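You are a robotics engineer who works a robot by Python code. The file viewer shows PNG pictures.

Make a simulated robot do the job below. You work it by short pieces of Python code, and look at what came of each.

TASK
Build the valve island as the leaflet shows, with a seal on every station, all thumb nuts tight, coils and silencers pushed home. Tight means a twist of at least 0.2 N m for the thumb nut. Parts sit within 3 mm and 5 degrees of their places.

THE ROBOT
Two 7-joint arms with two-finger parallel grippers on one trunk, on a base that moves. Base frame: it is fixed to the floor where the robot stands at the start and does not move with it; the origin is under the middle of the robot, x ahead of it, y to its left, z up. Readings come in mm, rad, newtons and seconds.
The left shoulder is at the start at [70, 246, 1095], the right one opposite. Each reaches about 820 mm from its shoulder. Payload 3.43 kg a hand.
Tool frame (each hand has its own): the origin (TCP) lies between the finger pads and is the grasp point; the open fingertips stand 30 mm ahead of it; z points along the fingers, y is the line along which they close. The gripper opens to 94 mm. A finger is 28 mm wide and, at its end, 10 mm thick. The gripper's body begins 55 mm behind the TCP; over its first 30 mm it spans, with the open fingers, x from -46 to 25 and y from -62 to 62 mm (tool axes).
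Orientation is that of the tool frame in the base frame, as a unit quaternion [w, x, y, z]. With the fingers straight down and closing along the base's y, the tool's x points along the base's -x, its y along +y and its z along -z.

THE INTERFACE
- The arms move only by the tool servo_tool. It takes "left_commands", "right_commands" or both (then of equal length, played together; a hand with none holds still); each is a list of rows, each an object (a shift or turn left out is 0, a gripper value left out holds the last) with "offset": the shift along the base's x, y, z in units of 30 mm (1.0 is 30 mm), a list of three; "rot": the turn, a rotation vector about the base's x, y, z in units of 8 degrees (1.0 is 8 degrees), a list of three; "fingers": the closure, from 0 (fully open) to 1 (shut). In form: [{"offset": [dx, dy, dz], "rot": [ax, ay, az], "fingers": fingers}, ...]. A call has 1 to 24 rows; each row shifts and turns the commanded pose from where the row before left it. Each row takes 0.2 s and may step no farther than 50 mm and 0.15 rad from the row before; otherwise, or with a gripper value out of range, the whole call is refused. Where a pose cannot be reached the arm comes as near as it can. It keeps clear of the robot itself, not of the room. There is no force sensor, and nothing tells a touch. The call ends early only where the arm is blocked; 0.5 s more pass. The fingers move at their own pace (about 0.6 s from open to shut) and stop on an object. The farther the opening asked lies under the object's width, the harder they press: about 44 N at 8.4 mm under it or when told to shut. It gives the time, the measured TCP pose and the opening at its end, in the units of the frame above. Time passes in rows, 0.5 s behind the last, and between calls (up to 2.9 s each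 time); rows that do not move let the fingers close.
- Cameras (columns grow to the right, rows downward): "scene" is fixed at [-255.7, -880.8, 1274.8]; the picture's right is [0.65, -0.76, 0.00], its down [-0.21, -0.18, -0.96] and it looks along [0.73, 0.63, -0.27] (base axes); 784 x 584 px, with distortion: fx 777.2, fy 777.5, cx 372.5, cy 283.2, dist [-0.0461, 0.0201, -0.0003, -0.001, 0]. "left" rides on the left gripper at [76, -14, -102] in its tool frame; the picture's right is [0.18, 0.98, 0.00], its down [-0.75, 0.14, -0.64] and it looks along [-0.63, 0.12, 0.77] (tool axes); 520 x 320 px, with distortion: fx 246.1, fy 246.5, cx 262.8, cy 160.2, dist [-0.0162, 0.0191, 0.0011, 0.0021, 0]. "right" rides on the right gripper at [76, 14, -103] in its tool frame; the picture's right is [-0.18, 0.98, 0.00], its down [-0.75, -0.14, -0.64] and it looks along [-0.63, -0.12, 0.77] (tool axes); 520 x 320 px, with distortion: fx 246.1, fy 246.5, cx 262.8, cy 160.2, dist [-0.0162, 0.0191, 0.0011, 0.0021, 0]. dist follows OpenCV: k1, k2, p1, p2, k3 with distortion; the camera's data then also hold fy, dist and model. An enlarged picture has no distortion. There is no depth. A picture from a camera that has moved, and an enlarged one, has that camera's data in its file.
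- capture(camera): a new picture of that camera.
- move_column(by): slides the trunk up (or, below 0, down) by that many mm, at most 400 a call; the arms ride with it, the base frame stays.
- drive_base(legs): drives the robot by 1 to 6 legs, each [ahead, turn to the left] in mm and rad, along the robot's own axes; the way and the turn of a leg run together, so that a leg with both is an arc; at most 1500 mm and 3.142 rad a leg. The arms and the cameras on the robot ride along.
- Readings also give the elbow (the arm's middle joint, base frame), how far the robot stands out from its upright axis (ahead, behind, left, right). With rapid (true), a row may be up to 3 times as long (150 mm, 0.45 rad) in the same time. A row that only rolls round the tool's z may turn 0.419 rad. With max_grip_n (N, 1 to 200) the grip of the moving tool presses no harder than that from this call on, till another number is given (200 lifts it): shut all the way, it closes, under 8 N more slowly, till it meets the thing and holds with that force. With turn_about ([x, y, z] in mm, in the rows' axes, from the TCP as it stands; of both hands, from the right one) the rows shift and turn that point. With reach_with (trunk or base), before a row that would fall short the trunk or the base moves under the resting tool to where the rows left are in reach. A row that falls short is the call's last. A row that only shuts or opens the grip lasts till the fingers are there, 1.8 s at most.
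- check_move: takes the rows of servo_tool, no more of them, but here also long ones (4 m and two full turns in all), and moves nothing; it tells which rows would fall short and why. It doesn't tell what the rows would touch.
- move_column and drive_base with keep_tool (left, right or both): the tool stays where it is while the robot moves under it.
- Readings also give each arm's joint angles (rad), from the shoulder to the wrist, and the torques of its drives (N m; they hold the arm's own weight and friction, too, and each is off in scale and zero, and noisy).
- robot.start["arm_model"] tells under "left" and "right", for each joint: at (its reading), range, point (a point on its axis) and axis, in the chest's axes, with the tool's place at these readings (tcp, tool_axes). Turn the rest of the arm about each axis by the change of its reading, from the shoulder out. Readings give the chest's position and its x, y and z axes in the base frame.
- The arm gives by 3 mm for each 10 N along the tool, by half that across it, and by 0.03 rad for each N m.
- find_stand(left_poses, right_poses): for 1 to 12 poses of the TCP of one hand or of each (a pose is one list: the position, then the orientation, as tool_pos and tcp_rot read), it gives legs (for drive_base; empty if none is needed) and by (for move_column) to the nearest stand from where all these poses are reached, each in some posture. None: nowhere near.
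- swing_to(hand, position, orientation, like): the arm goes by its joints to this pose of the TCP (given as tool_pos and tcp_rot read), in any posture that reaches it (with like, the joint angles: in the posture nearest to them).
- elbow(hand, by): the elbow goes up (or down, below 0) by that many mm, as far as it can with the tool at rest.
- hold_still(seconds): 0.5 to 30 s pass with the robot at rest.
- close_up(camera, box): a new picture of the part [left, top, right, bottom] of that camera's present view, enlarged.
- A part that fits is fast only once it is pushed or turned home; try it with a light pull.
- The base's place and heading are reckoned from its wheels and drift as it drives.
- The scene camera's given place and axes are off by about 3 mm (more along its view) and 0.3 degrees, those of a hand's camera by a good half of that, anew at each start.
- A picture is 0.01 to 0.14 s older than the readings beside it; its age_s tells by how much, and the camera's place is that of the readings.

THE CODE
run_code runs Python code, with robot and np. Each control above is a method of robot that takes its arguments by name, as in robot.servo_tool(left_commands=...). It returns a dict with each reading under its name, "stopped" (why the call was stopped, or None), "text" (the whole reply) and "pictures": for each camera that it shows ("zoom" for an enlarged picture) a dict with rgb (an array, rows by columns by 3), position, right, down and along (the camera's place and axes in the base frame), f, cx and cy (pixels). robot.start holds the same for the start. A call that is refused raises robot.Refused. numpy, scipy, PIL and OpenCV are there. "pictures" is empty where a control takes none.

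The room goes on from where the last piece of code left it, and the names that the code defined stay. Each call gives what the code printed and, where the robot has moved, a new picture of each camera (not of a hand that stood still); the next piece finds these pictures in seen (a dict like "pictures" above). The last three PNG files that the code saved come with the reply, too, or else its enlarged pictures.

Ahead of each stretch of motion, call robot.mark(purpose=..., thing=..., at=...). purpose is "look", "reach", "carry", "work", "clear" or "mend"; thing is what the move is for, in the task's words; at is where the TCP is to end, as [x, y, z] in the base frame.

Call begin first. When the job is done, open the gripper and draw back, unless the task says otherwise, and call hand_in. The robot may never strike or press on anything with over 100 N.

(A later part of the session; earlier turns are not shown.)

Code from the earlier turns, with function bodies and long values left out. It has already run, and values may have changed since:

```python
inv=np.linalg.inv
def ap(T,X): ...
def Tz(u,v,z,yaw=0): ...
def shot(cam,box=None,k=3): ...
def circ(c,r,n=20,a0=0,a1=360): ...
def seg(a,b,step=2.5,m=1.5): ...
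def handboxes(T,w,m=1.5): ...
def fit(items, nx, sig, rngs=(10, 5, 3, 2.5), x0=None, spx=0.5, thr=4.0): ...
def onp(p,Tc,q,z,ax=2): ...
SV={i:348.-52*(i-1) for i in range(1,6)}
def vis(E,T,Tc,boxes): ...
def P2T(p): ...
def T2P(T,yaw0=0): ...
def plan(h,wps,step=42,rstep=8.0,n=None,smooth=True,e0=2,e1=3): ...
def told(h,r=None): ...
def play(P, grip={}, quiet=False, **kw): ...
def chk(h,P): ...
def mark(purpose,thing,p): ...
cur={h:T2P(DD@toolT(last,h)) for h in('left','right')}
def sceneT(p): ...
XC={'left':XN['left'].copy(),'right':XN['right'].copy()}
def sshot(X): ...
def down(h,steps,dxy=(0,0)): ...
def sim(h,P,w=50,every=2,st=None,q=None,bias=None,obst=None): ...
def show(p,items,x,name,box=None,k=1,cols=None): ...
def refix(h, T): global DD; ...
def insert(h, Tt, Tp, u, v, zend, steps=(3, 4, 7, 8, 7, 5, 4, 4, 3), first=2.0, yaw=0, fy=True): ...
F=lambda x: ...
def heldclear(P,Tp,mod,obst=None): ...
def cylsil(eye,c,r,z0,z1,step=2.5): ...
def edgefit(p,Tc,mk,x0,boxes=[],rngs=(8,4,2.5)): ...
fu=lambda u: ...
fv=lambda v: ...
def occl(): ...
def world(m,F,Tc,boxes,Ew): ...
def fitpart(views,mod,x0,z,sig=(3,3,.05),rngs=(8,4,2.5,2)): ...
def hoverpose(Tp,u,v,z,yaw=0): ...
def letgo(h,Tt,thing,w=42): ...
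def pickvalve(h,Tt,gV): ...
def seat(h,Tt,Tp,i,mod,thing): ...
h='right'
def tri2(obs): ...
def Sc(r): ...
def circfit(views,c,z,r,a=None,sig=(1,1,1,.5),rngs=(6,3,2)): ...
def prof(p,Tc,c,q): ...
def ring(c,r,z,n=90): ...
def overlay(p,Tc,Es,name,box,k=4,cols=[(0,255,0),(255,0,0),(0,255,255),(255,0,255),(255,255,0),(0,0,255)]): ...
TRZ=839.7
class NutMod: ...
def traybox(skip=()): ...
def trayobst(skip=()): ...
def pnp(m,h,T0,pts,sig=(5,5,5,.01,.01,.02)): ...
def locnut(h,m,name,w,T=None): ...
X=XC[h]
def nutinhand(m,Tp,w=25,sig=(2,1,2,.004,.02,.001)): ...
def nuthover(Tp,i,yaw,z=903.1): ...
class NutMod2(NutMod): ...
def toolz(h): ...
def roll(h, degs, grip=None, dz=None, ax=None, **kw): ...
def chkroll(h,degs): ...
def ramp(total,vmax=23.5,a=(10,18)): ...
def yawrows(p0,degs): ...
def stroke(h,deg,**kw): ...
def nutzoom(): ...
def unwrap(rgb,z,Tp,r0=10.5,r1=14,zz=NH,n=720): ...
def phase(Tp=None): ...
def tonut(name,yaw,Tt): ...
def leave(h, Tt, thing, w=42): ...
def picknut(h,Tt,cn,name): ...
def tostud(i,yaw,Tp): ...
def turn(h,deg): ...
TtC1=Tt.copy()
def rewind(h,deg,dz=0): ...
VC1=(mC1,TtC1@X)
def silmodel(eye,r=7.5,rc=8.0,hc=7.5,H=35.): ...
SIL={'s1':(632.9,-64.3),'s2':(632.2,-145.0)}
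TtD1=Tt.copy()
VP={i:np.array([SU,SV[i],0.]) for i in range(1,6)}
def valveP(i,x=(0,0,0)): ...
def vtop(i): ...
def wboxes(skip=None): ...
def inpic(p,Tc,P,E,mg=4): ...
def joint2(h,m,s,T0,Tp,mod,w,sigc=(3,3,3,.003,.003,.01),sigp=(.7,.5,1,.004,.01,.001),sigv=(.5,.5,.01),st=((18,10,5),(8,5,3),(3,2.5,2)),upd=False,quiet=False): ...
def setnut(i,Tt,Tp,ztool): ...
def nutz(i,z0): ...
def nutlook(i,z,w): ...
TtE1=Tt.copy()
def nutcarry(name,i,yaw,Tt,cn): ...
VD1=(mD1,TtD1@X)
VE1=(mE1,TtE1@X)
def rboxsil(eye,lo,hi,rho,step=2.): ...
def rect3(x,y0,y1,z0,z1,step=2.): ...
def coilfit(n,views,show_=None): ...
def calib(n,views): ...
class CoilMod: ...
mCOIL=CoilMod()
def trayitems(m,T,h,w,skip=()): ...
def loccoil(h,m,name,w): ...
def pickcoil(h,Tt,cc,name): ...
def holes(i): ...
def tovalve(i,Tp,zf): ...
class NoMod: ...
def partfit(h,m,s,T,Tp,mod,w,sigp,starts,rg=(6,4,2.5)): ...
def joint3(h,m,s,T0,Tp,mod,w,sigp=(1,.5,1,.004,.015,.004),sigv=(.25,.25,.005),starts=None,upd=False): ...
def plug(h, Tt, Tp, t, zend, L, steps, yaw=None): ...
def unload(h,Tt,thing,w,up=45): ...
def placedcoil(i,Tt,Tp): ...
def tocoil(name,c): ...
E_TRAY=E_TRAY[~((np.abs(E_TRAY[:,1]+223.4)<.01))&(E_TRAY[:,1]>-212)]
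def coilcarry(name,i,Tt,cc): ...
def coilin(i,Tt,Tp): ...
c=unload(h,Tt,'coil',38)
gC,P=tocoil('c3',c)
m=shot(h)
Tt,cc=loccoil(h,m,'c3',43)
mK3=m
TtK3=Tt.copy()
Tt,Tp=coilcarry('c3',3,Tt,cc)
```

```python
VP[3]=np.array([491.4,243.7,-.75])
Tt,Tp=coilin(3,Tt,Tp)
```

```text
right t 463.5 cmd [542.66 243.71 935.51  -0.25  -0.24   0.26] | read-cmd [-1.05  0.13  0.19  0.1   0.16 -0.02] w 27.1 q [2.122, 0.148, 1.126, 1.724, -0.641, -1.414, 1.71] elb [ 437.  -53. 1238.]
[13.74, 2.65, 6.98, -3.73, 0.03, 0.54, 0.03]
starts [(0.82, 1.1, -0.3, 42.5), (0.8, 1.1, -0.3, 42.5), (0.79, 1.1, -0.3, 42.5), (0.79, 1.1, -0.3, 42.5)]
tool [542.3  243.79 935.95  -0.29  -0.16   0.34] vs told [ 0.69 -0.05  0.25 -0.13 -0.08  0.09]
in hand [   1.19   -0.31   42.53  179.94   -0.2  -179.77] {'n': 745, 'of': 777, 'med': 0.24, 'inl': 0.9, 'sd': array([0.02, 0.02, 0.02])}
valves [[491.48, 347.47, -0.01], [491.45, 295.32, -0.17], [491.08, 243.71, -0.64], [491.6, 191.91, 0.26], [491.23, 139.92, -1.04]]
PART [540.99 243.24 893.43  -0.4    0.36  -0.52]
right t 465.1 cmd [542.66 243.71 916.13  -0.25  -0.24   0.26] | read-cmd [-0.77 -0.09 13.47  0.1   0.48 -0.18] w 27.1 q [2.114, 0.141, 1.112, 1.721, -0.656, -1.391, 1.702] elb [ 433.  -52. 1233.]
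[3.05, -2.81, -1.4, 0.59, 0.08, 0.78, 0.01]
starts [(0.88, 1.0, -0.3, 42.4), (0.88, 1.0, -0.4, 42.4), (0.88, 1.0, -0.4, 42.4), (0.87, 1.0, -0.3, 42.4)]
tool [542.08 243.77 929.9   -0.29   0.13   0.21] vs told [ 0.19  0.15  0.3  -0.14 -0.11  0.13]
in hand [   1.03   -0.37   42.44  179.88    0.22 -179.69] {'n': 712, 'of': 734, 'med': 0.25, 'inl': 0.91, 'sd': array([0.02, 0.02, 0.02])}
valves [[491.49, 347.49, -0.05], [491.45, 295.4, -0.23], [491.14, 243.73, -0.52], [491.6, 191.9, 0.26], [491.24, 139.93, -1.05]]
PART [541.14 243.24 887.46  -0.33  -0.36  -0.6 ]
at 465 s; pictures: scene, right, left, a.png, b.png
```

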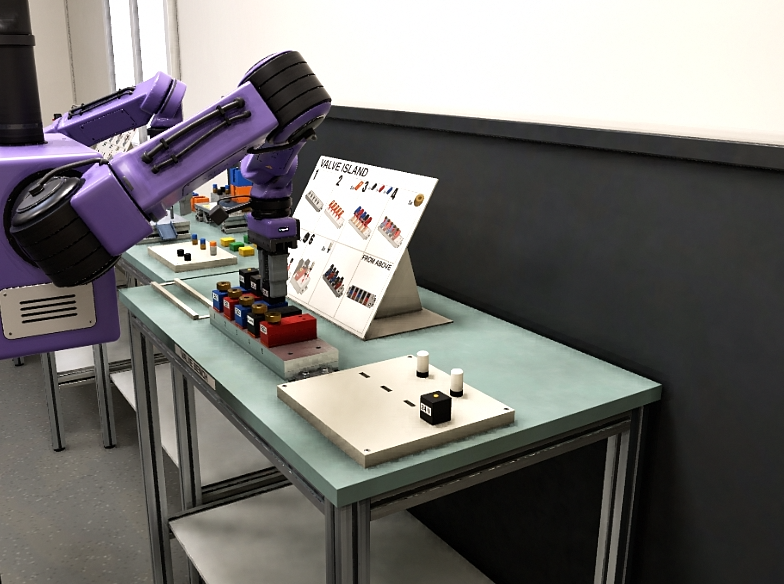

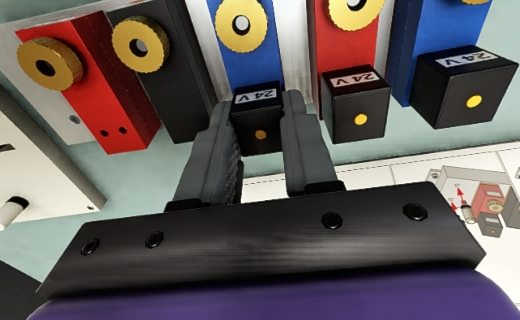

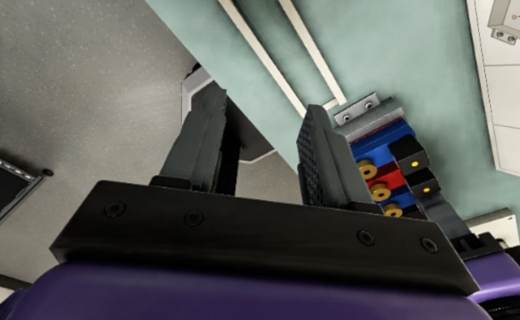

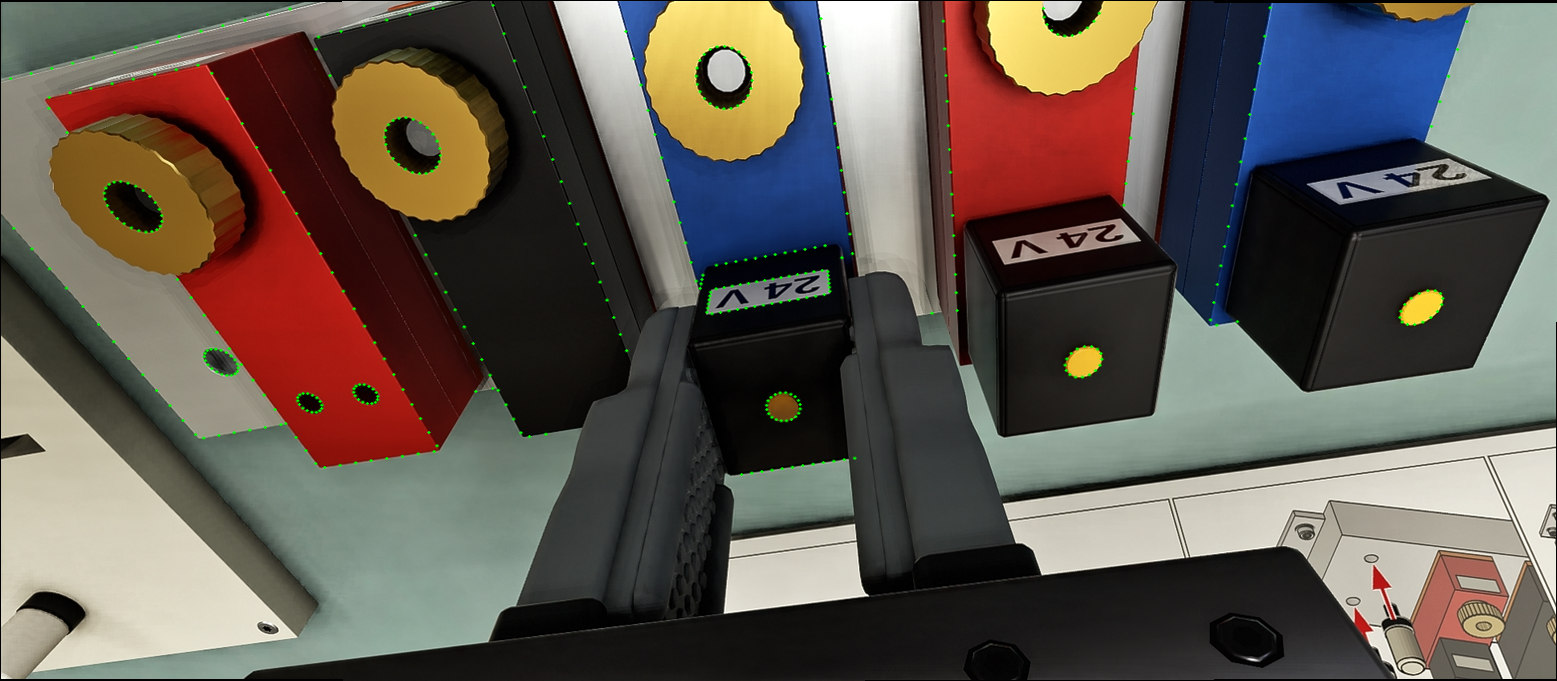

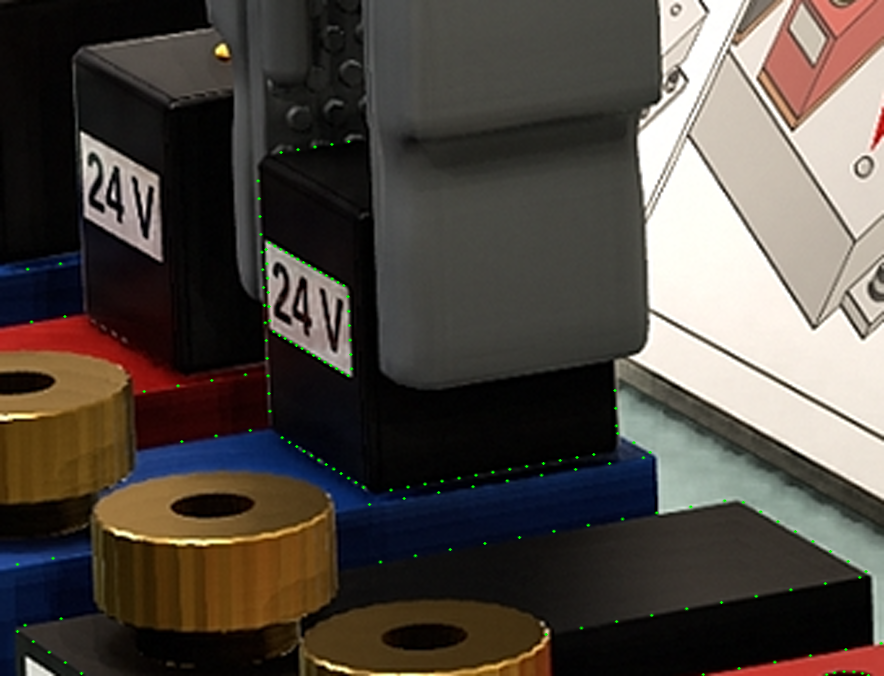

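```python
placedcoil(3,Tt,Tp)
c=unload(h,Tt,'coil',38)
gC,P=tocoil('c4',c);sim(h,np.r_[P,[gC]],40,every=4,obst=trayobst(['c4']));chk(h,P)
mark('reach','coil',gC)
r=play({h:P},grip={h:{3:43}})
m=shot(h);Tt,cc=loccoil(h,m,'c4',43)
sS=sshot([632,-105,858]);SS=(sS,sceneT(sS));c=np.array(SIL['s2'])
overlay(*SS,[ring(c,8.87,TRZ),ring(c,8.87,TRZ+8),ring(c,8.45,TRZ+34),ring(c,6.4,TRZ+36)],'b.png',(430,240,570,450),5)
c=np.array(SIL['s2']);overlay(*VE1,[ring(c,8.87,TRZ),ring(c,8.87,TRZ+8),ring(c,8.45,TRZ+34),ring(c,6.4,TRZ+36)],'c.png',(650,70,820,270),5)
```

```text
right t 466.4 cmd [542.66 243.71 929.2   -0.25  -0.24   0.26] | read-cmd [ 0.41 -0.88 -1.1   0.1   0.14 -0.13] w 38.1 q [2.105, 0.148, 1.122, 1.73, -0.665, -1.4, 1.716] elb [ 438.  -53. 1229.]
0 [542. 244. 946.  -0.   0.   0.] [ 2.14  0.16  1.14  1.73 -0.62 -1.44  1.72] 0.0 elb [ 432.  -55. 1240.] [(5.5, 'fingers', 'coil3'), (7.3, 'fingers', 'coil2'), (26.6, 'fingers', 'studs'), (28.1, 'fingers', 'valves')]
4 [547. 144. 968.  -0.   0.   0.] [ 2.24  0.47  1.07  1.92 -0.62 -1.48  1.6 ] 0.0 elb [ 397. -142. 1250.] []
8 [554. -14. 962.   0.   0.   0.] [ 2.36  0.92  0.85  2.05 -0.71 -1.6   1.35] 0.0 elb [ 322. -248. 1219.] []
12 [ 561. -169.  939.    0.    0.    0.] [ 2.44  1.27  0.69  1.92 -0.82 -1.76  1.03] 0.0 elb [ 253. -300. 1158.] []
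15 [ 562. -192.  882.    0.    0.    0.] [ 2.34  1.3   0.64  1.89 -0.97 -1.61  0.92] 0.0 elb [ 253. -303. 1143.] [(12.0, 'fingers', 'tray')]
right 15 every row is in reach
right t 469.8 cmd [ 562.2 -191.7  909.     0.     0.     0. ] | read-cmd [-1.58 -2.21 -3.2   0.3  -0.58 -0.03] w 42.7 q [2.278, 1.339, 0.794, 1.885, -0.908, -1.752, 0.969] elb [ 249. -307. 1135.]
tool [ 559.28 -193.25  906.78    0.18   -0.73   -0.  ] d [-2.92 -1.55 -2.22  0.18 -0.73 -0.  ] {'n': 138, 'of': 138, 'med': 0.2, 'inl': 0.91, 'sd': array([0.11, 0.08, 0.13, 0.  , 0.  , 0.  ])}
coil [ 562.2 -191.7    0. ] {'n': 138, 'of': 138, 'med': 0.2, 'inl': 0.9, 'sd': array([0.02, 0.02, 0.  ])}
at 470 s; pictures: scene, right, left, a.png, b.png, c.png
```

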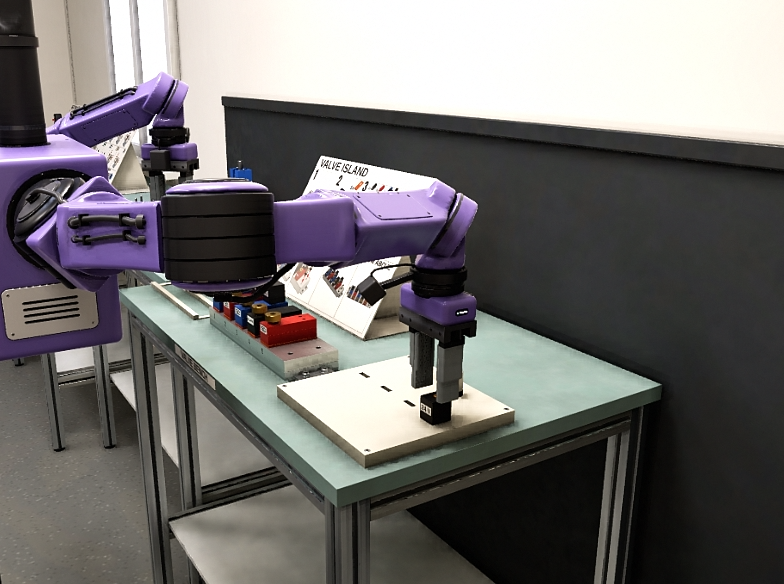

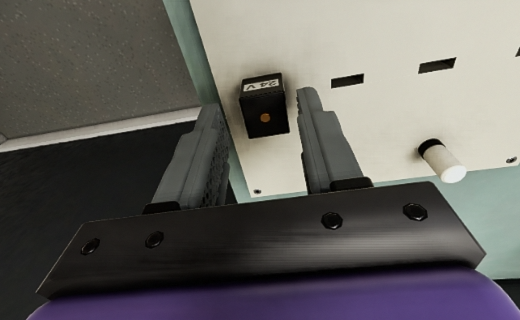

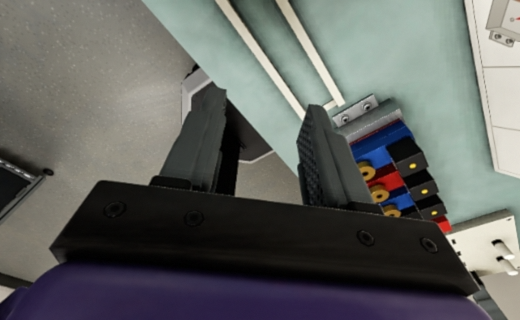

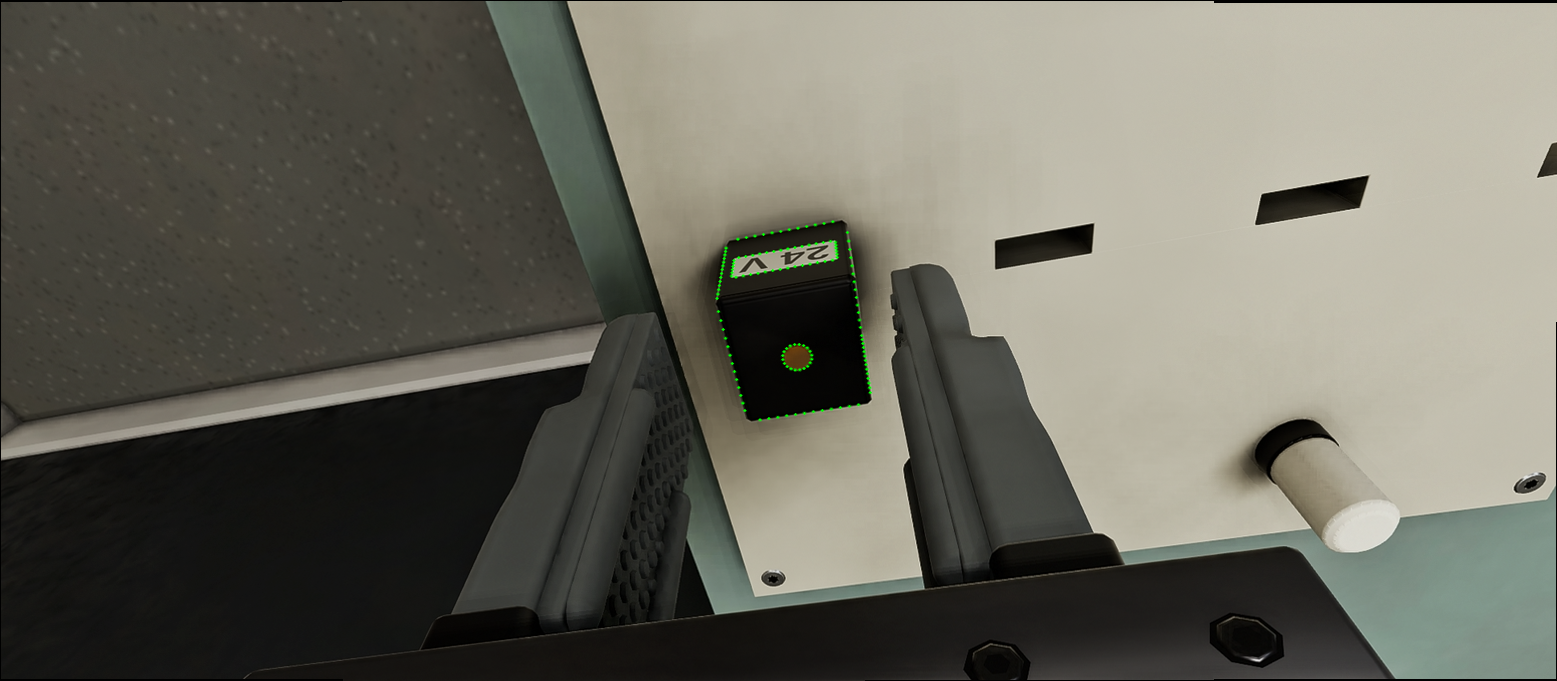

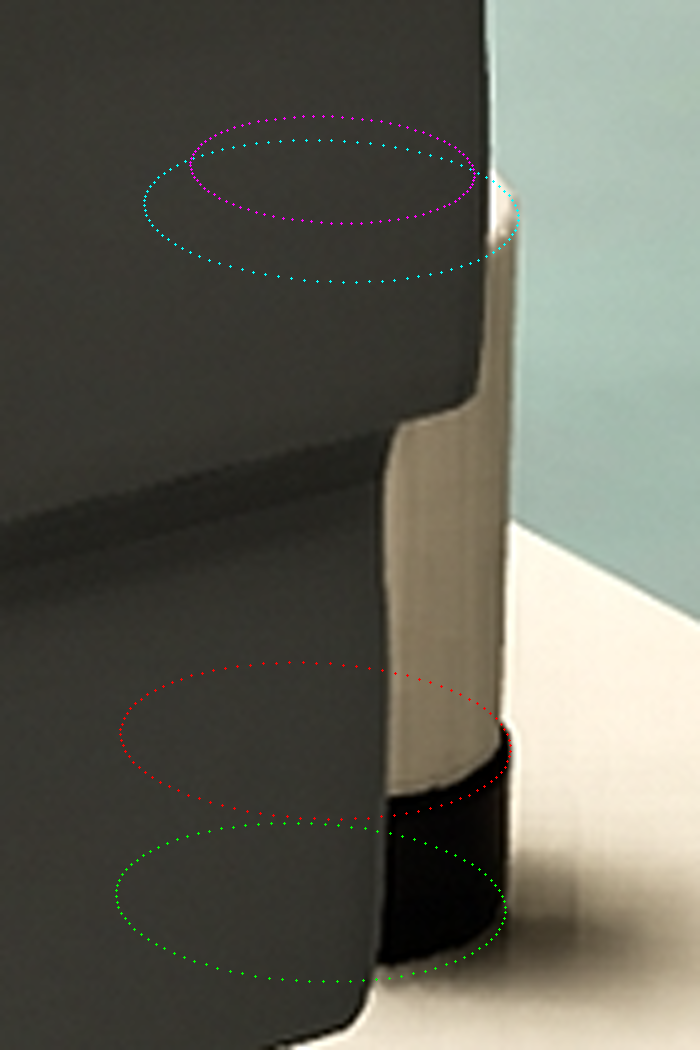

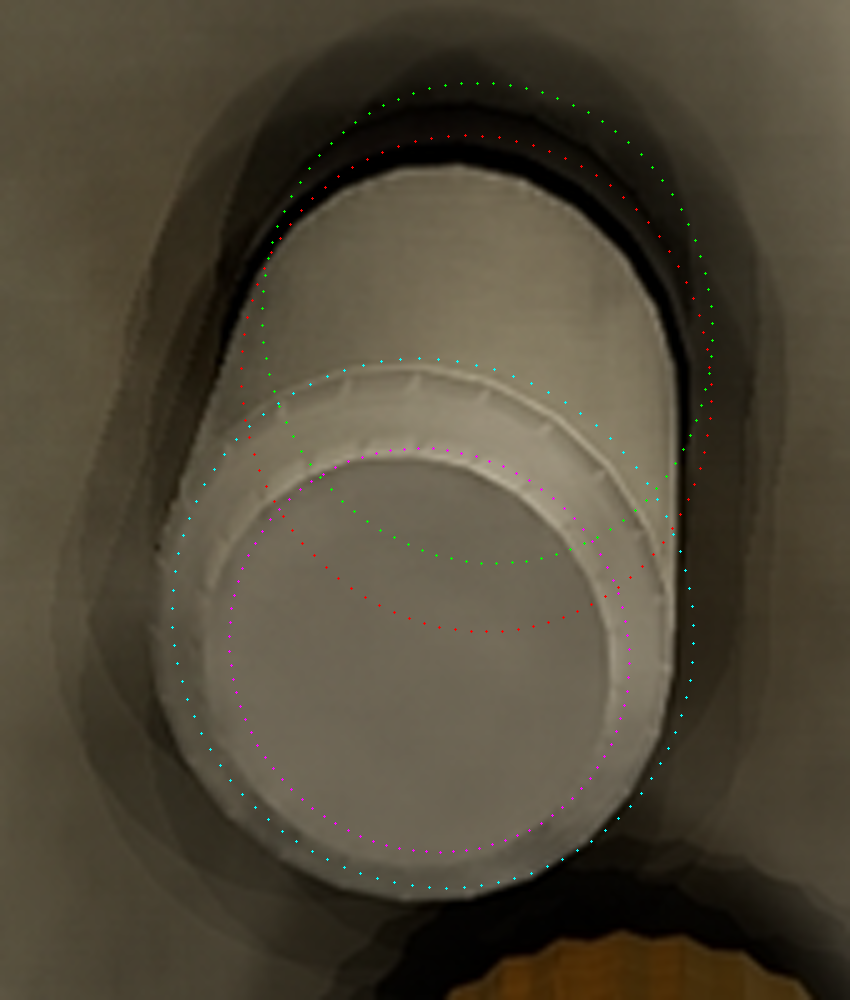

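```python
mK4=m;TtK4=Tt.copy()
VP[5]=np.array([491.24,139.92,-1.0])
Tt,Tp=coilcarry('c4',5,Tt,cc)
```

```text
right t 471.5 cmd [ 562.48 -191.4   882.      0.18   -0.73   -0.  ] | read-cmd [ 1.45 -0.34  0.2   0.12  0.15 -0.03] w 26.9 q [2.229, 1.319, 0.773, 1.876, -0.963, -1.663, 0.935] elb [ 257. -304. 1134.]
[[562.0, -191.0, 890.0], [562.0, -191.0, 908.0], [562.0, -182.0, 947.0], [559.0, -142.0, 958.0], [557.0, -101.0, 962.0], [554.0, -60.0, 964.0], [551.0, -19.0, 965.0], [548.0, 22.0, 965.0], [546.0, 63.0, 964.0], [543.0, 104.0, 963.0], [541.0, 132.0, 960.0], [541.0, 140.0, 949.0]]
0 [ 562. -191.  890.    0.   -1.   -0.] [ 2.25  1.32  0.78  1.88 -0.94 -1.69  0.95] 0.0 elb [ 254. -306. 1134.] [(19.8, 'fingers', 'tray')]
4 [ 557. -101.  962.   -0.   -1.   -0.] [ 2.34  1.16  0.88  2.   -0.73 -1.8   1.24] 0.0 elb [ 281. -288. 1174.] []
8 [546.  63. 964.  -1.  -0.  -0.] [ 2.21  0.74  1.06  2.03 -0.69 -1.6   1.56] 0.0 elb [ 366. -212. 1220.] []
11 [541. 140. 949.  -1.  -0.  -0.] [ 2.13  0.51  1.13  1.95 -0.71 -1.52  1.68] 0.0 elb [ 406. -156. 1224.] [(26.8, 'fingers', 'studs'), (31.0, 'fingers', 'valves')]
right 12 every row is in reach
right t 474.4 cmd [540.74 139.51 949.05  -1.    -0.37  -0.  ] | read-cmd [ 2.52  0.64  1.05  0.26  0.48 -0.02] w 26.9 q [2.197, 0.485, 1.066, 1.953, -0.686, -1.457, 1.635] elb [ 399. -148. 1242.]
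[14.58, 1.35, 7.97, -4.13, -0.07, 0.26, -0.02]
starts [(0.87, -1.2, -0.3, 42.8), (0.87, -1.2, -0.3, 42.8), (0.86, -1.2, -0.3, 42.8), (0.86, -1.2, -0.3, 42.8)]
tool [542.99 140.75 951.15  -0.88  -0.06   0.13] vs told [-0.27  0.6   1.05 -0.15 -0.17  0.14]
in hand [  -1.16   -0.33   42.84 -179.97    0.78 -179.73] {'n': 537, 'of': 545, 'med': 0.3, 'inl': 0.93, 'sd': array([0.04, 0.04, 0.03])}
valves [[491.85, 347.45, -0.28], [491.54, 295.51, -0.35], [491.15, 243.67, -0.51], [491.52, 191.83, 0.04], [491.21, 139.96, -1.09]]
PART [544.1  140.31 908.31  -0.09  -0.73  -1.15]
at 474 s; pictures: scene, right, a.png, b.png
```

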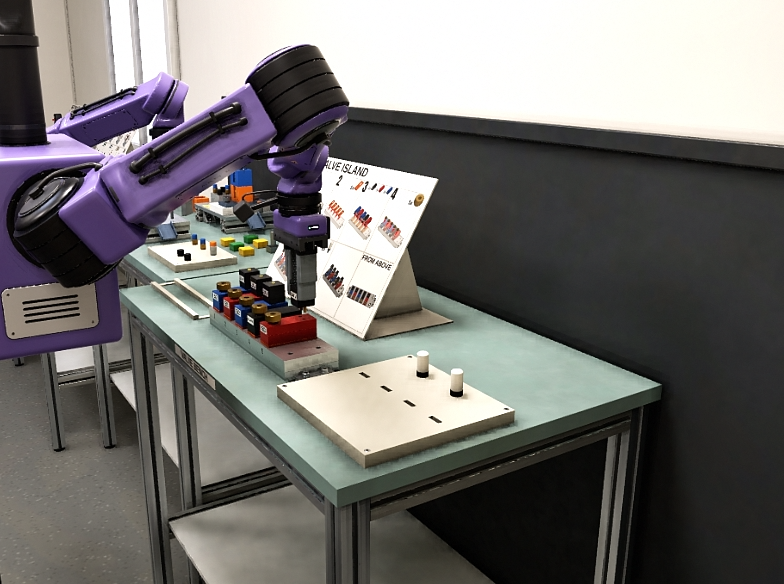

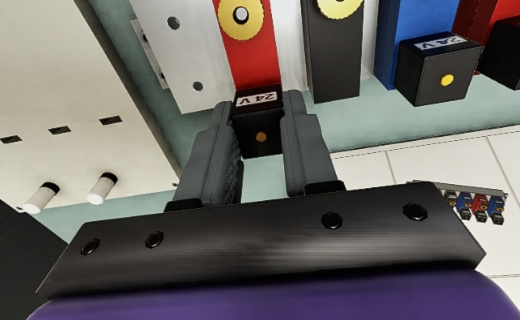

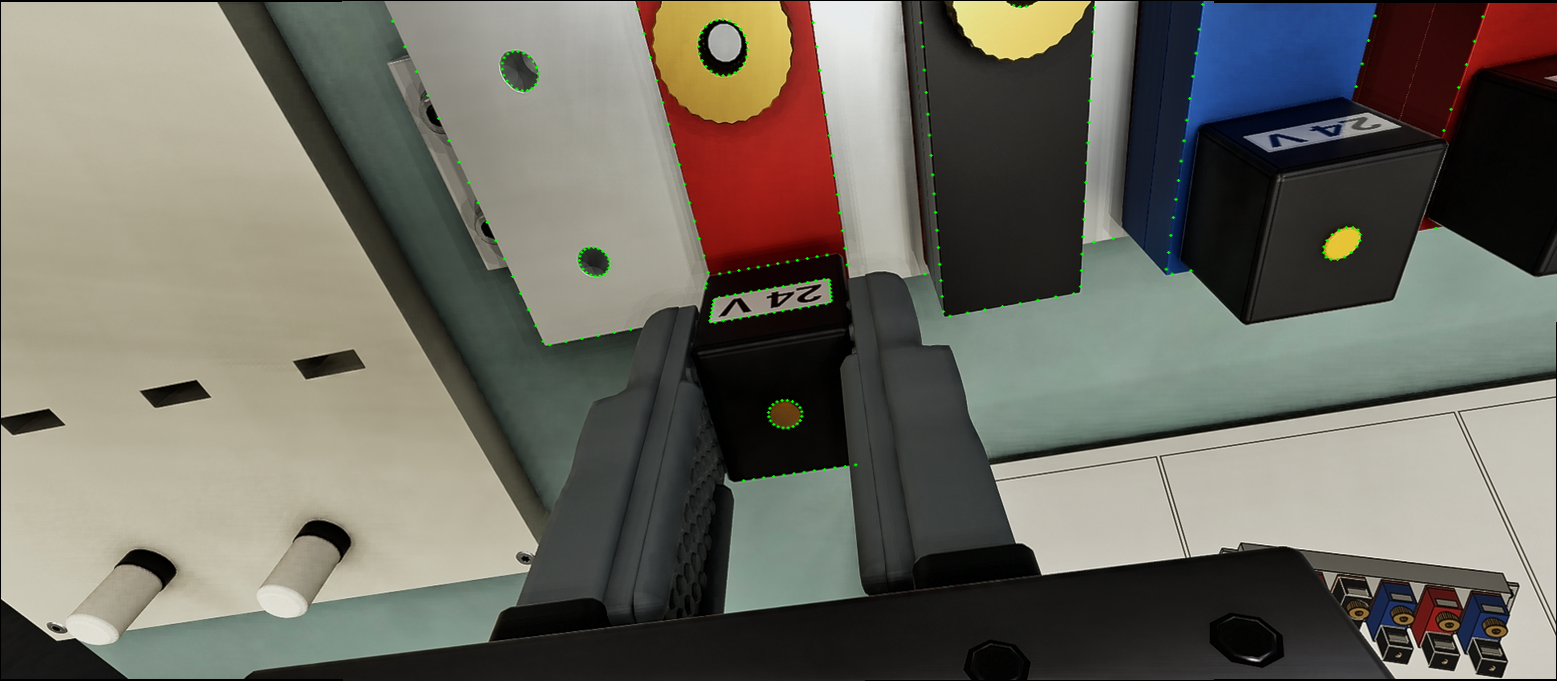

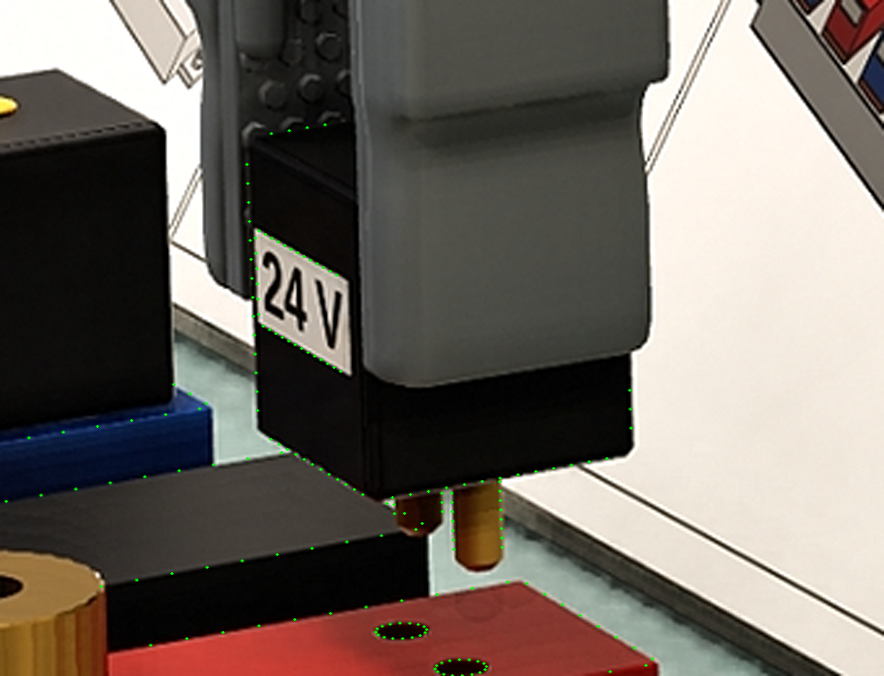

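```python
mH5=shot(h);TtH5=Tt.copy()
VP[5]=np.array([491.22,139.95,-1.05])
Tt,Tp=coilin(5,Tt,Tp)
```

```text
right t 475.6 cmd [539.96 139.49 935.84  -0.88  -0.06   0.13] | read-cmd [-0.33 -0.46  1.06  0.26  0.28 -0.16] w 26.9 q [2.182, 0.485, 1.047, 1.97, -0.726, -1.419, 1.635] elb [ 406. -147. 1235.]
[12.49, 0.2, 6.53, -3.45, -0.1, 0.35, -0.04]
starts [(0.76, -1.1, -0.3, 43.0), (0.76, -1.1, -0.3, 43.0), (0.75, -1.1, -0.4, 43.0), (0.75, -1.1, -0.3, 43.0)]
tool [539.86 139.64 937.7   -0.87   0.08   0.1 ] vs told [ 0.23  0.61  0.8  -0.25 -0.15  0.14]
in hand [  -1.11   -0.37   43.01  179.92    0.53 -179.63] {'n': 504, 'of': 518, 'med': 0.33, 'inl': 0.85, 'sd': array([0.03, 0.03, 0.03])}
valves [[491.85, 347.35, -0.37], [491.56, 295.53, -0.4], [491.21, 243.71, -0.51], [491.53, 191.92, -0.04], [491.16, 140.0, -0.98]]
PART [541.02 139.17 894.69  -0.18  -0.61  -1.25]
right t 477.6 cmd [539.96 139.49 916.61  -0.88  -0.06   0.13] | read-cmd [-0.57  0.3  13.09  0.26  0.3  -0.05] w 26.9 q [2.152, 0.48, 1.049, 1.962, -0.754, -1.414, 1.639] elb [ 407. -148. 1230.]
[3.59, -3.47, -0.19, -0.53, -0.24, 1.12, 0.05]
starts [(0.86, -1.1, -0.3, 42.9), (0.86, -1.1, -0.3, 42.9), (0.85, -1.1, -0.4, 42.9), (0.84, -1.1, -0.4, 42.9)]
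tool [539.91 139.84 930.47  -0.82   0.12   0.2 ] vs told [ 0.51  0.04  0.77 -0.2  -0.12  0.12]
in hand [  -1.14   -0.34   42.89 -179.97    0.73 -179.69] {'n': 462, 'of': 470, 'med': 0.31, 'inl': 0.9, 'sd': array([0.03, 0.02, 0.03])}
valves [[491.85, 347.45, -0.28], [491.8, 295.47, -0.3], [491.2, 243.72, -0.5], [491.52, 191.94, -0.06], [491.23, 140.01, -0.97]]
PART [541.13 139.33 887.58  -0.17  -0.85  -1.13]
at 478 s; pictures: scene, right, left, a.png, b.png
```

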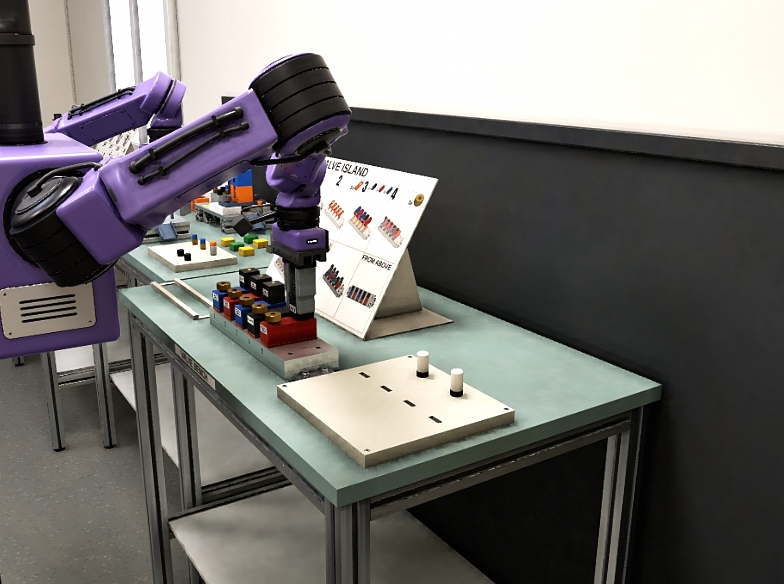

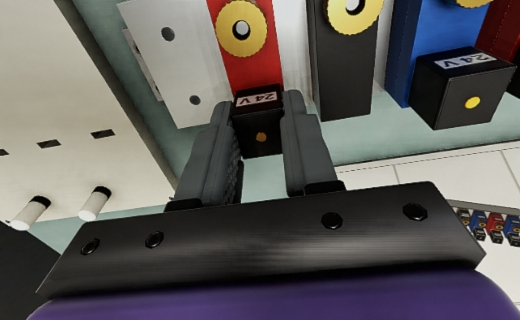

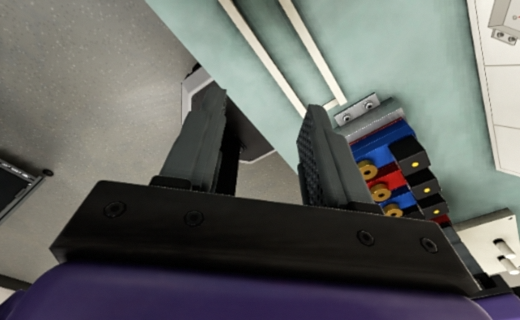

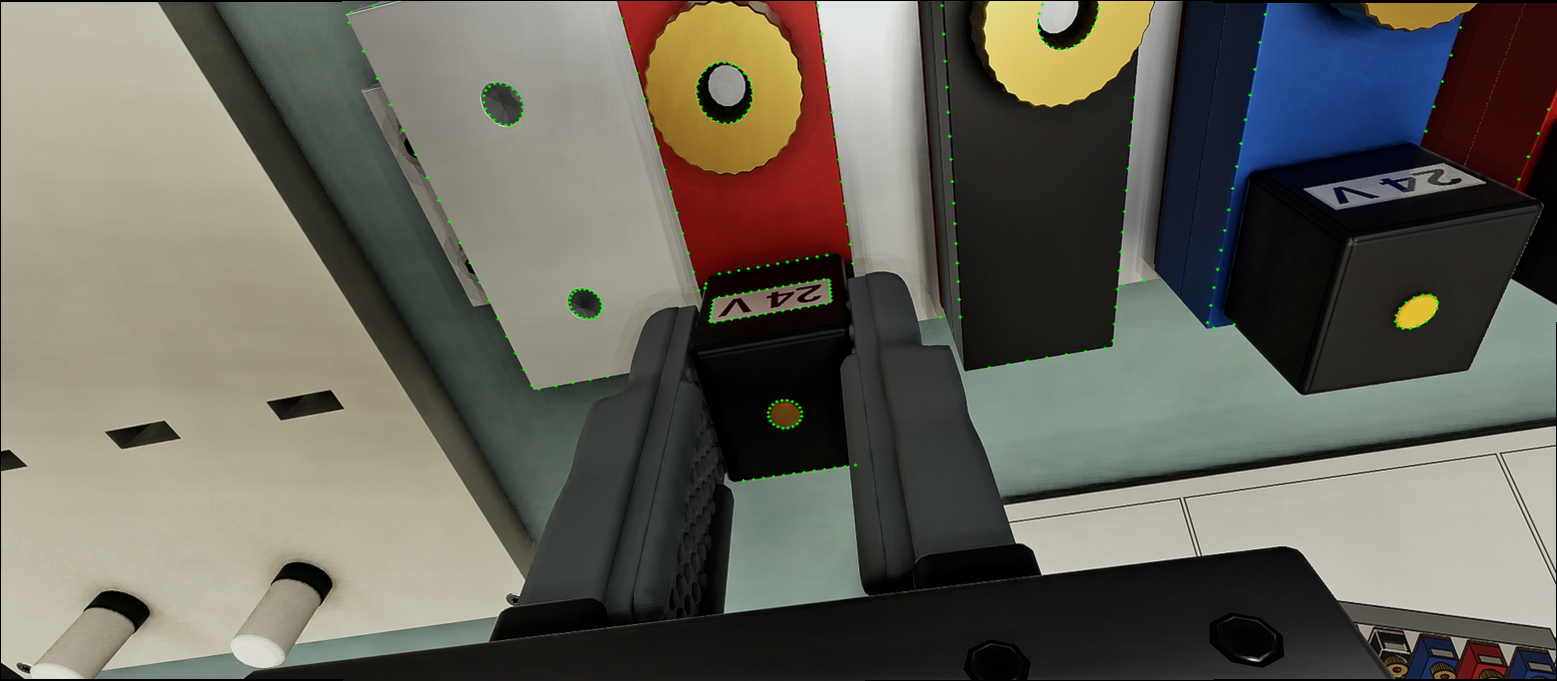

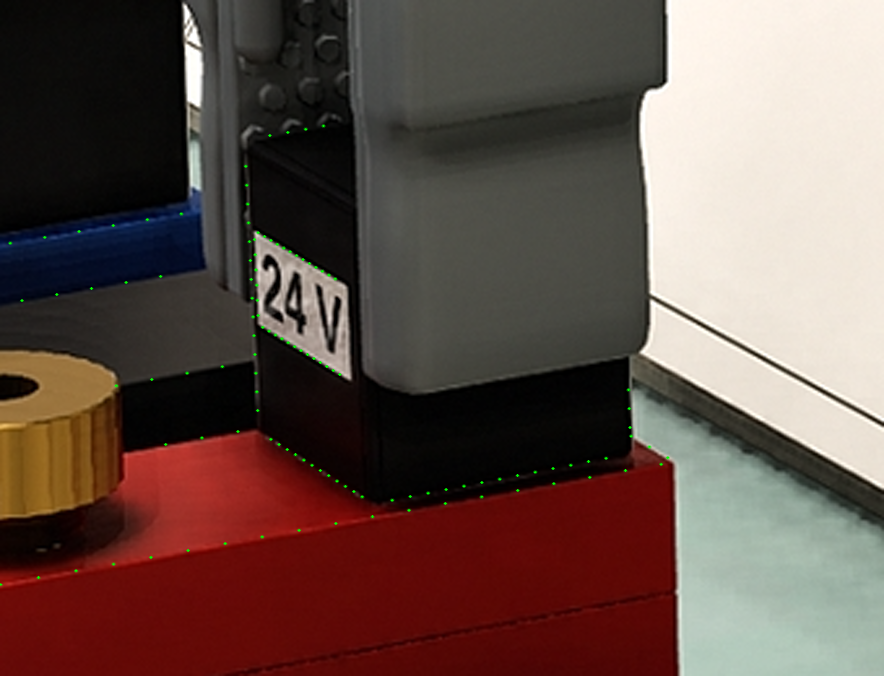

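```python
mH6=shot(h);TtH6=Tt.copy();TpH6=Tp.copy()
sS=sshot([632,-105,858]);SS=(sS,sceneT(sS))
VK3=(mK3,TtK3@X);VK4=(mK4,TtK4@X);VH5=(mH5,TtH5@X);VH6=(mH6,TtH6@X)
def silcal(n,views):
    c0=SIL[n];P0=Tz(*c0,TRZ);it=[]
    for p,Tc,T in views:
        B=(handboxes(T,42,3) if T is not None else []);F=(lambda x,Tc=Tc: inv(Tc)@Tz(c0[0]+x[0],c0[1]+x[1],TRZ))
        eye=ap(inv(P0),Tc[:3,3]);a=np.degrees(np.arctan2(eye[1],eye[0]))
        def add(E,r,z,ir,iz):
            Q=Tz(0,0,z);E=inpic(p,Tc,P0@Q,E)
            if len(E):E=vis(E,P0@Q,Tc,B)
            if len(E): it.append((p,(lambda x,F=F:F(x)@Tz(0,0,z+(x[iz] if iz else 0))@Sc(1+x[ir]/r)),E))
        add(cylsil(eye,[0,0],8.45,11,32,1.5),8.45,0,2,0);add(cylsil(eye,[0,0],8.87,1.5,7,1.),8.87,0,3,0)
        add(circ([0,0,0],8.45,20,a-70,a+70),8.45,8.7,2,4);add(circ([0,0,0],8.87,20,a-70,a+70),8.87,.5,3,5)
        if eye[2]>np.hypot(*eye[:2])*1.2: add(circ([0,0,0],8.4,20,a+105,a+255),8.4,34,2,6)
        else: add(circ([0,0,0],6.4,14,a+125,a+235),6.4,36,7,8)
    x,i=fit(it,9,np.array([1,1,.3,.3,1,1,1,.2,1]),(7,4,2.5));print(n,np.round(np.r_[c0,8.45,8.87,8.7,.5,34,6.4,36]+x,2),i['n'],i['of'],i['med'],i['inl']);return it,x
it,x=silcal('s1',[(*SS,None),(*VH5,TtH5),(*VH6,TtH6),(*VK4,TtK4),(*VE1,TtE1),(*VD1,TtD1)])
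show(sS,[a for a in it if a[0] is sS],x,'a.png',box=(230,120,560,440),k=2.6);show(mK4,[a for a in it if a[0] is mK4],x,'b.png',box=(1230,400,1430,570),k=4.5)
it,x=silcal('s2',[(*SS,None),(*VH5,TtH5),(*VK3,TtK3),(*VE1,TtE1),(*VC1,TtC1)]);show(mK3,[a for a in it if a[0] is mK3],x,'c.png',box=(730,460,880,620),k=5)
```

```text
s1 [632.86 -64.4    8.44   8.77   8.26   0.1   34.64   6.24  36.11] 557 564 0.34 0.85
s2 [ 633.01 -144.56    8.51    8.77    8.34    0.12   33.68    6.44   36.06] 446 466 0.5 0.74
at 478 s; pictures: a.png, b.png, c.png
```

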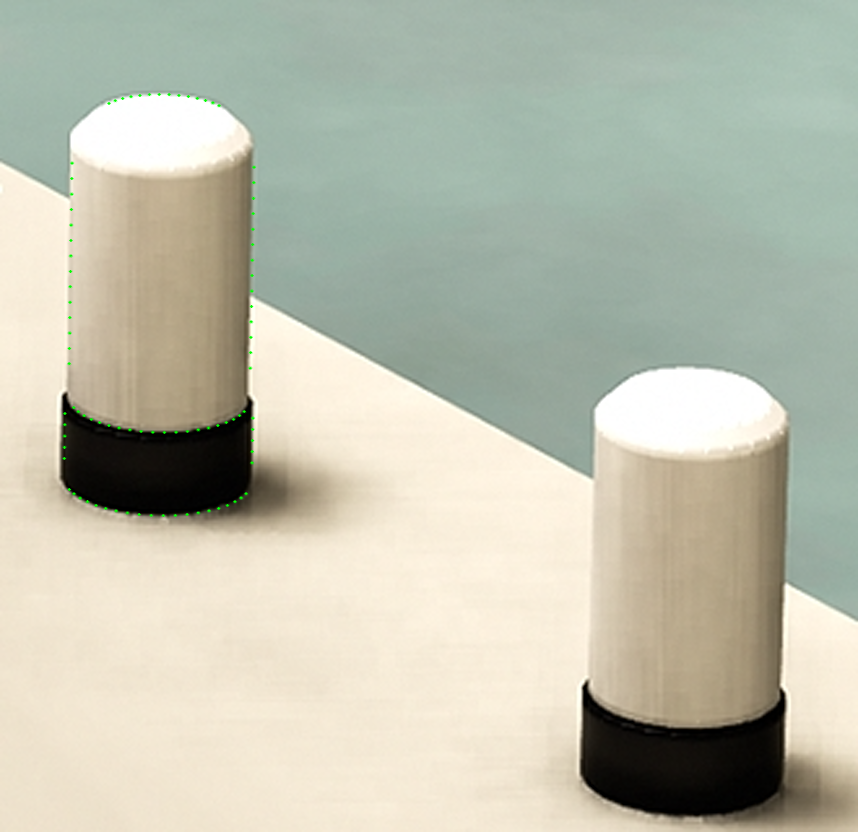

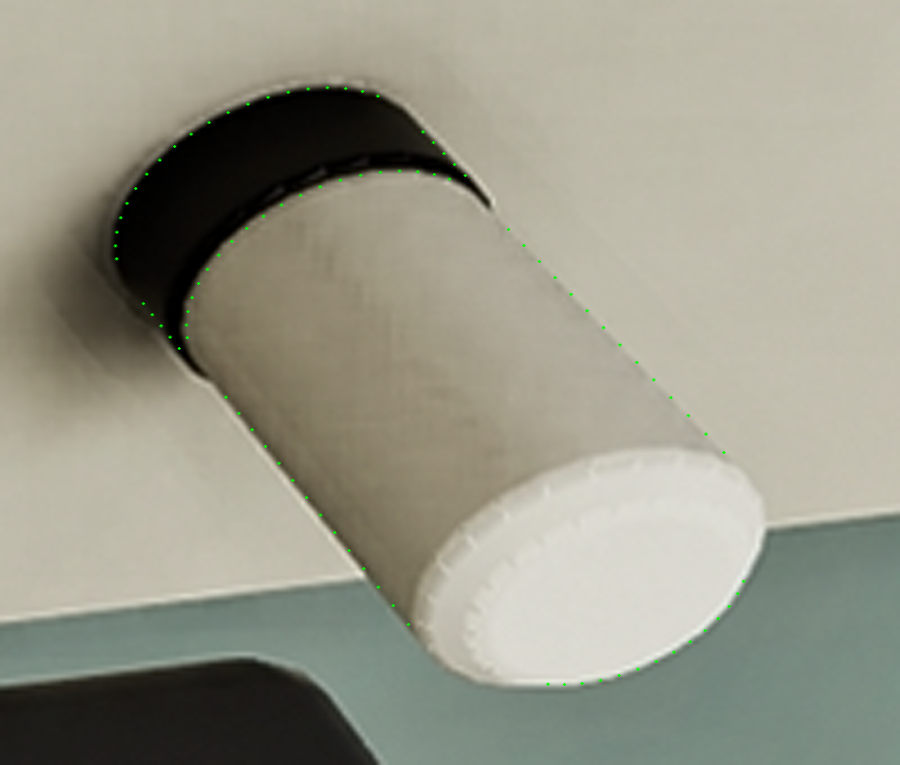

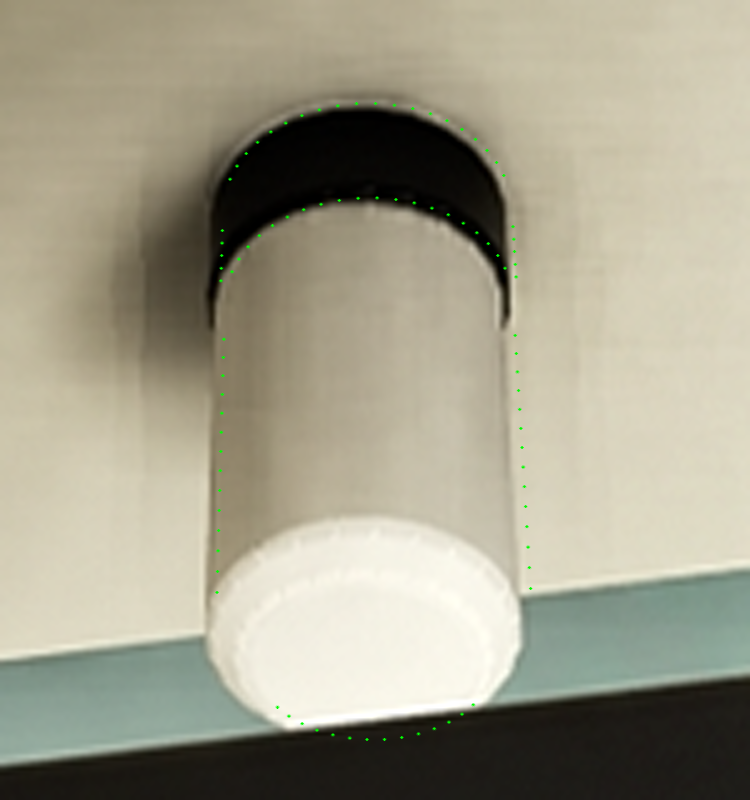

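```python
SIL={'s1':(632.9,-64.4),'s2':(632.9,-144.8)};SZ=TRZ+.1
class SilMod:
    box=((-5.9,-5.9,.3),(5.9,5.9,35));pin=None
    def items(s,p,F,Tc,P,boxes):
        eye=ap(inv(P),Tc[:3,3]);a=np.degrees(np.arctan2(eye[1],eye[0]))
        E=[cylsil(eye,[0,0],8.45,10,32,1.5),cylsil(eye,[0,0],8.85,1,7,1.),circ([0,0,8.2],8.45,20,a-70,a+70),circ([0,0,0],8.8,20,a-70,a+70)]
        if eye[2]>np.hypot(*eye[:2])*1.2: E+=[circ([0,0,34],8.45,20,a+105,a+255),circ([0,0,33.9],8.45,16,a-70,a+70)]
        else:
            E+=[circ([0,0,36],6.35,14,a+125,a+235)]
            if s.pin: E+=[cylsil(eye,[0,0],s.pin[0],-s.pin[1]+2,-4,.7)]
        E=inpic(p,Tc,P,np.vstack(E))
        if len(E): E=vis(E,P,Tc,boxes)
        return [(p,F,E)] if len(E) else []
mSIL=SilMod()
sl=np.array([onp(*VK3,q,TRZ) for q in [(995,233),(1092,217),(1091,246),(994,261),(1260,186),(1366,169),(1360,199),(1254,217)]]);print(np.round(sl,1))
print(onp(*VK3,(1336,517),TRZ),onp(*VK4,(755,597),TRZ),onp(*VK4,(1548,500),TRZ),onp(*VK4,(566,0),TRZ))
ul,uh=sl[[0,1,4,5],0].mean(),sl[[2,3,6,7],0].mean();hw=(sl[[1,2,5,6],1]-sl[[0,3,4,7],1]).mean()/2
for v in (-17.6,-75.7,-133.7,-191.7):
    c4=[np.array(p) for p in ((ul,v-hw,TRZ),(uh,v-hw,TRZ),(uh,v+hw,TRZ),(ul,v+hw,TRZ))];E_TRAY=np.r_[E_TRAY,*[seg(c4[k],c4[(k+1)%4],2.5,1.) for k in range(4)]]
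ub=onp(*VK3,(1336,517),TRZ)[0];E_TRAY=np.r_[E_TRAY,seg(np.array([ub,-220,TRZ]),np.array([ub,14,TRZ]),6)]
def locsil(h,m,name,w):
    X=XC[h];T=locnut(h,m,'x',w)
    P=Tz(*SIL[name],SZ);it2=mSIL.items(m,lambda x: inv(T@X)@P@Tz(x[0],x[1],0),T@X,P,handboxes(T,w,2.5))
    y,i=fit(it2,2,np.array([2.,2.]),(7,4,2.5));c=np.array(SIL[name])+y;print('silencer',np.round(c,2),i);return T,c
SG=10.5
def tosil(name,c,lift):
    gS=np.r_[SIL[name],SZ+SG+30,0,0,0];d=gS[:2]-c[:2];d/=np.linalg.norm(d)
    p1=c+[0,0,lift-19,0,0,0];p2=c+[*(d*2),lift,0,0,0];sv=cur[h].copy();cur[h]=p2.copy()
    P=plan(h,[p2+[*(d*20),3,0,0,0],np.r_[(c[:2]+gS[:2])/2,max(p2[2]-5,945),0,0,0],gS+[*(-d*12),54,0,0,0],gS+[0,0,32,0,0,0]]);cur[h]=sv
    return gS,np.r_[[p1,p2],P]
placedcoil(5,TtH6,TpH6)
c=unload(h,TtH6,'coil',38)
gS,P=tosil('s1',c,36);print(np.round(P[:,:3]).tolist());sim(h,np.r_[P,[gS]],38,every=2,obst=trayobst(['s1']));chk(h,P)
mark('reach','silencer',gS)
r=play({h:P},grip={h:{3:34}})
m=shot(h);Tt,cs=locsil(h,m,'s1',34)
```

```text
[[559.6 -86.3 839.7]
 [559.9 -64.5 839.7]
 [566.9 -64.2 839.7]
 [566.4 -86.6 839.7]
 [559.7 -28.3 839.7]
 [560.2  -6.3 839.7]
 [566.9  -5.7 839.7]
 [566.8 -28.2 839.7]]
[669.34  15.9  839.7 ] [ 667.44 -224.53  839.7 ] [668.17  15.9  839.7 ] [ 496.88 -224.5   839.7 ]
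right t 479.0 cmd [539.96 139.49 929.77  -0.88  -0.06   0.13] | read-cmd [ 0.9  -0.4  -1.17  0.15 -0.19 -0.2 ] w 37.9 q [2.159, 0.483, 1.044, 1.967, -0.745, -1.41, 1.634] elb [ 409. -148. 1230.]
[[540.0, 140.0, 947.0], [541.0, 138.0, 966.0], [548.0, 121.0, 969.0], [564.0, 88.0, 967.0], [579.0, 54.0, 963.0], [594.0, 21.0, 958.0], [609.0, -12.0, 952.0], [624.0, -44.0, 940.0], [631.0, -60.0, 924.0], [633.0, -64.0, 912.0]]
0 [540. 140. 947.  -1.   0.   0.] [ 2.19  0.49  1.06  1.97 -0.7  -1.45  1.64] 0.0 elb [ 403. -148. 1240.] [(4.5, 'fingers', 'coil5'), (25.3, 'fingers', 'studs'), (28.6, 'fingers', 'valves')]
2 [548. 121. 969.  -1.   0.   0.] [ 2.24  0.54  1.05  1.95 -0.64 -1.5   1.6 ] 0.0 elb [ 391. -161. 1247.] [(18.0, 'fingers', 'coil5')]
4 [579.  54. 963.  -0.   0.   0.] [ 2.25  0.68  0.96  1.92 -0.67 -1.53  1.42] 0.0 elb [ 372. -198. 1234.] []
6 [609. -12. 952.   0.   0.   0.] [ 2.24  0.79  0.89  1.83 -0.71 -1.55  1.24] 0.0 elb [ 358. -222. 1218.] []
8 [631. -60. 924.   0.   0.   0.] [ 2.18  0.84  0.84  1.73 -0.76 -1.52  1.09] 0.0 elb [ 357. -233. 1201.] []
10 [633. -64. 880.   0.   0.   0.] [ 2.1   0.83  0.81  1.72 -0.85 -1.41  1.05] 0.0 elb [ 366. -233. 1185.] [(10.3, 'fingers', 'tray'), (38.5, 'fingers', 's2')]
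right 10 every row is in reach
right t 481.5 cmd [632.9 -64.4 912.3   0.    0.    0. ] | read-cmd [-0.58 -0.33 -2.5  -0.15  0.08 -0.24] w 33.9 q [2.075, 0.883, 0.944, 1.721, -0.822, -1.562, 1.122] elb [ 358. -243. 1177.]
tool [631.01 -65.2  912.44  -0.04   0.6    0.01] d [-1.89 -0.8   0.14 -0.04  0.6   0.01] {'n': 281, 'of': 294, 'med': 0.69, 'inl': 0.63, 'sd': array([0.06, 0.04, 0.06, 0.  , 0.  , 0.  ])}
silencer [632.99 -64.43] {'n': 109, 'of': 116, 'med': 0.27, 'inl': 0.8, 'sd': array([0.02, 0.02])}
at 482 s; pictures: scene, right, a.png
```

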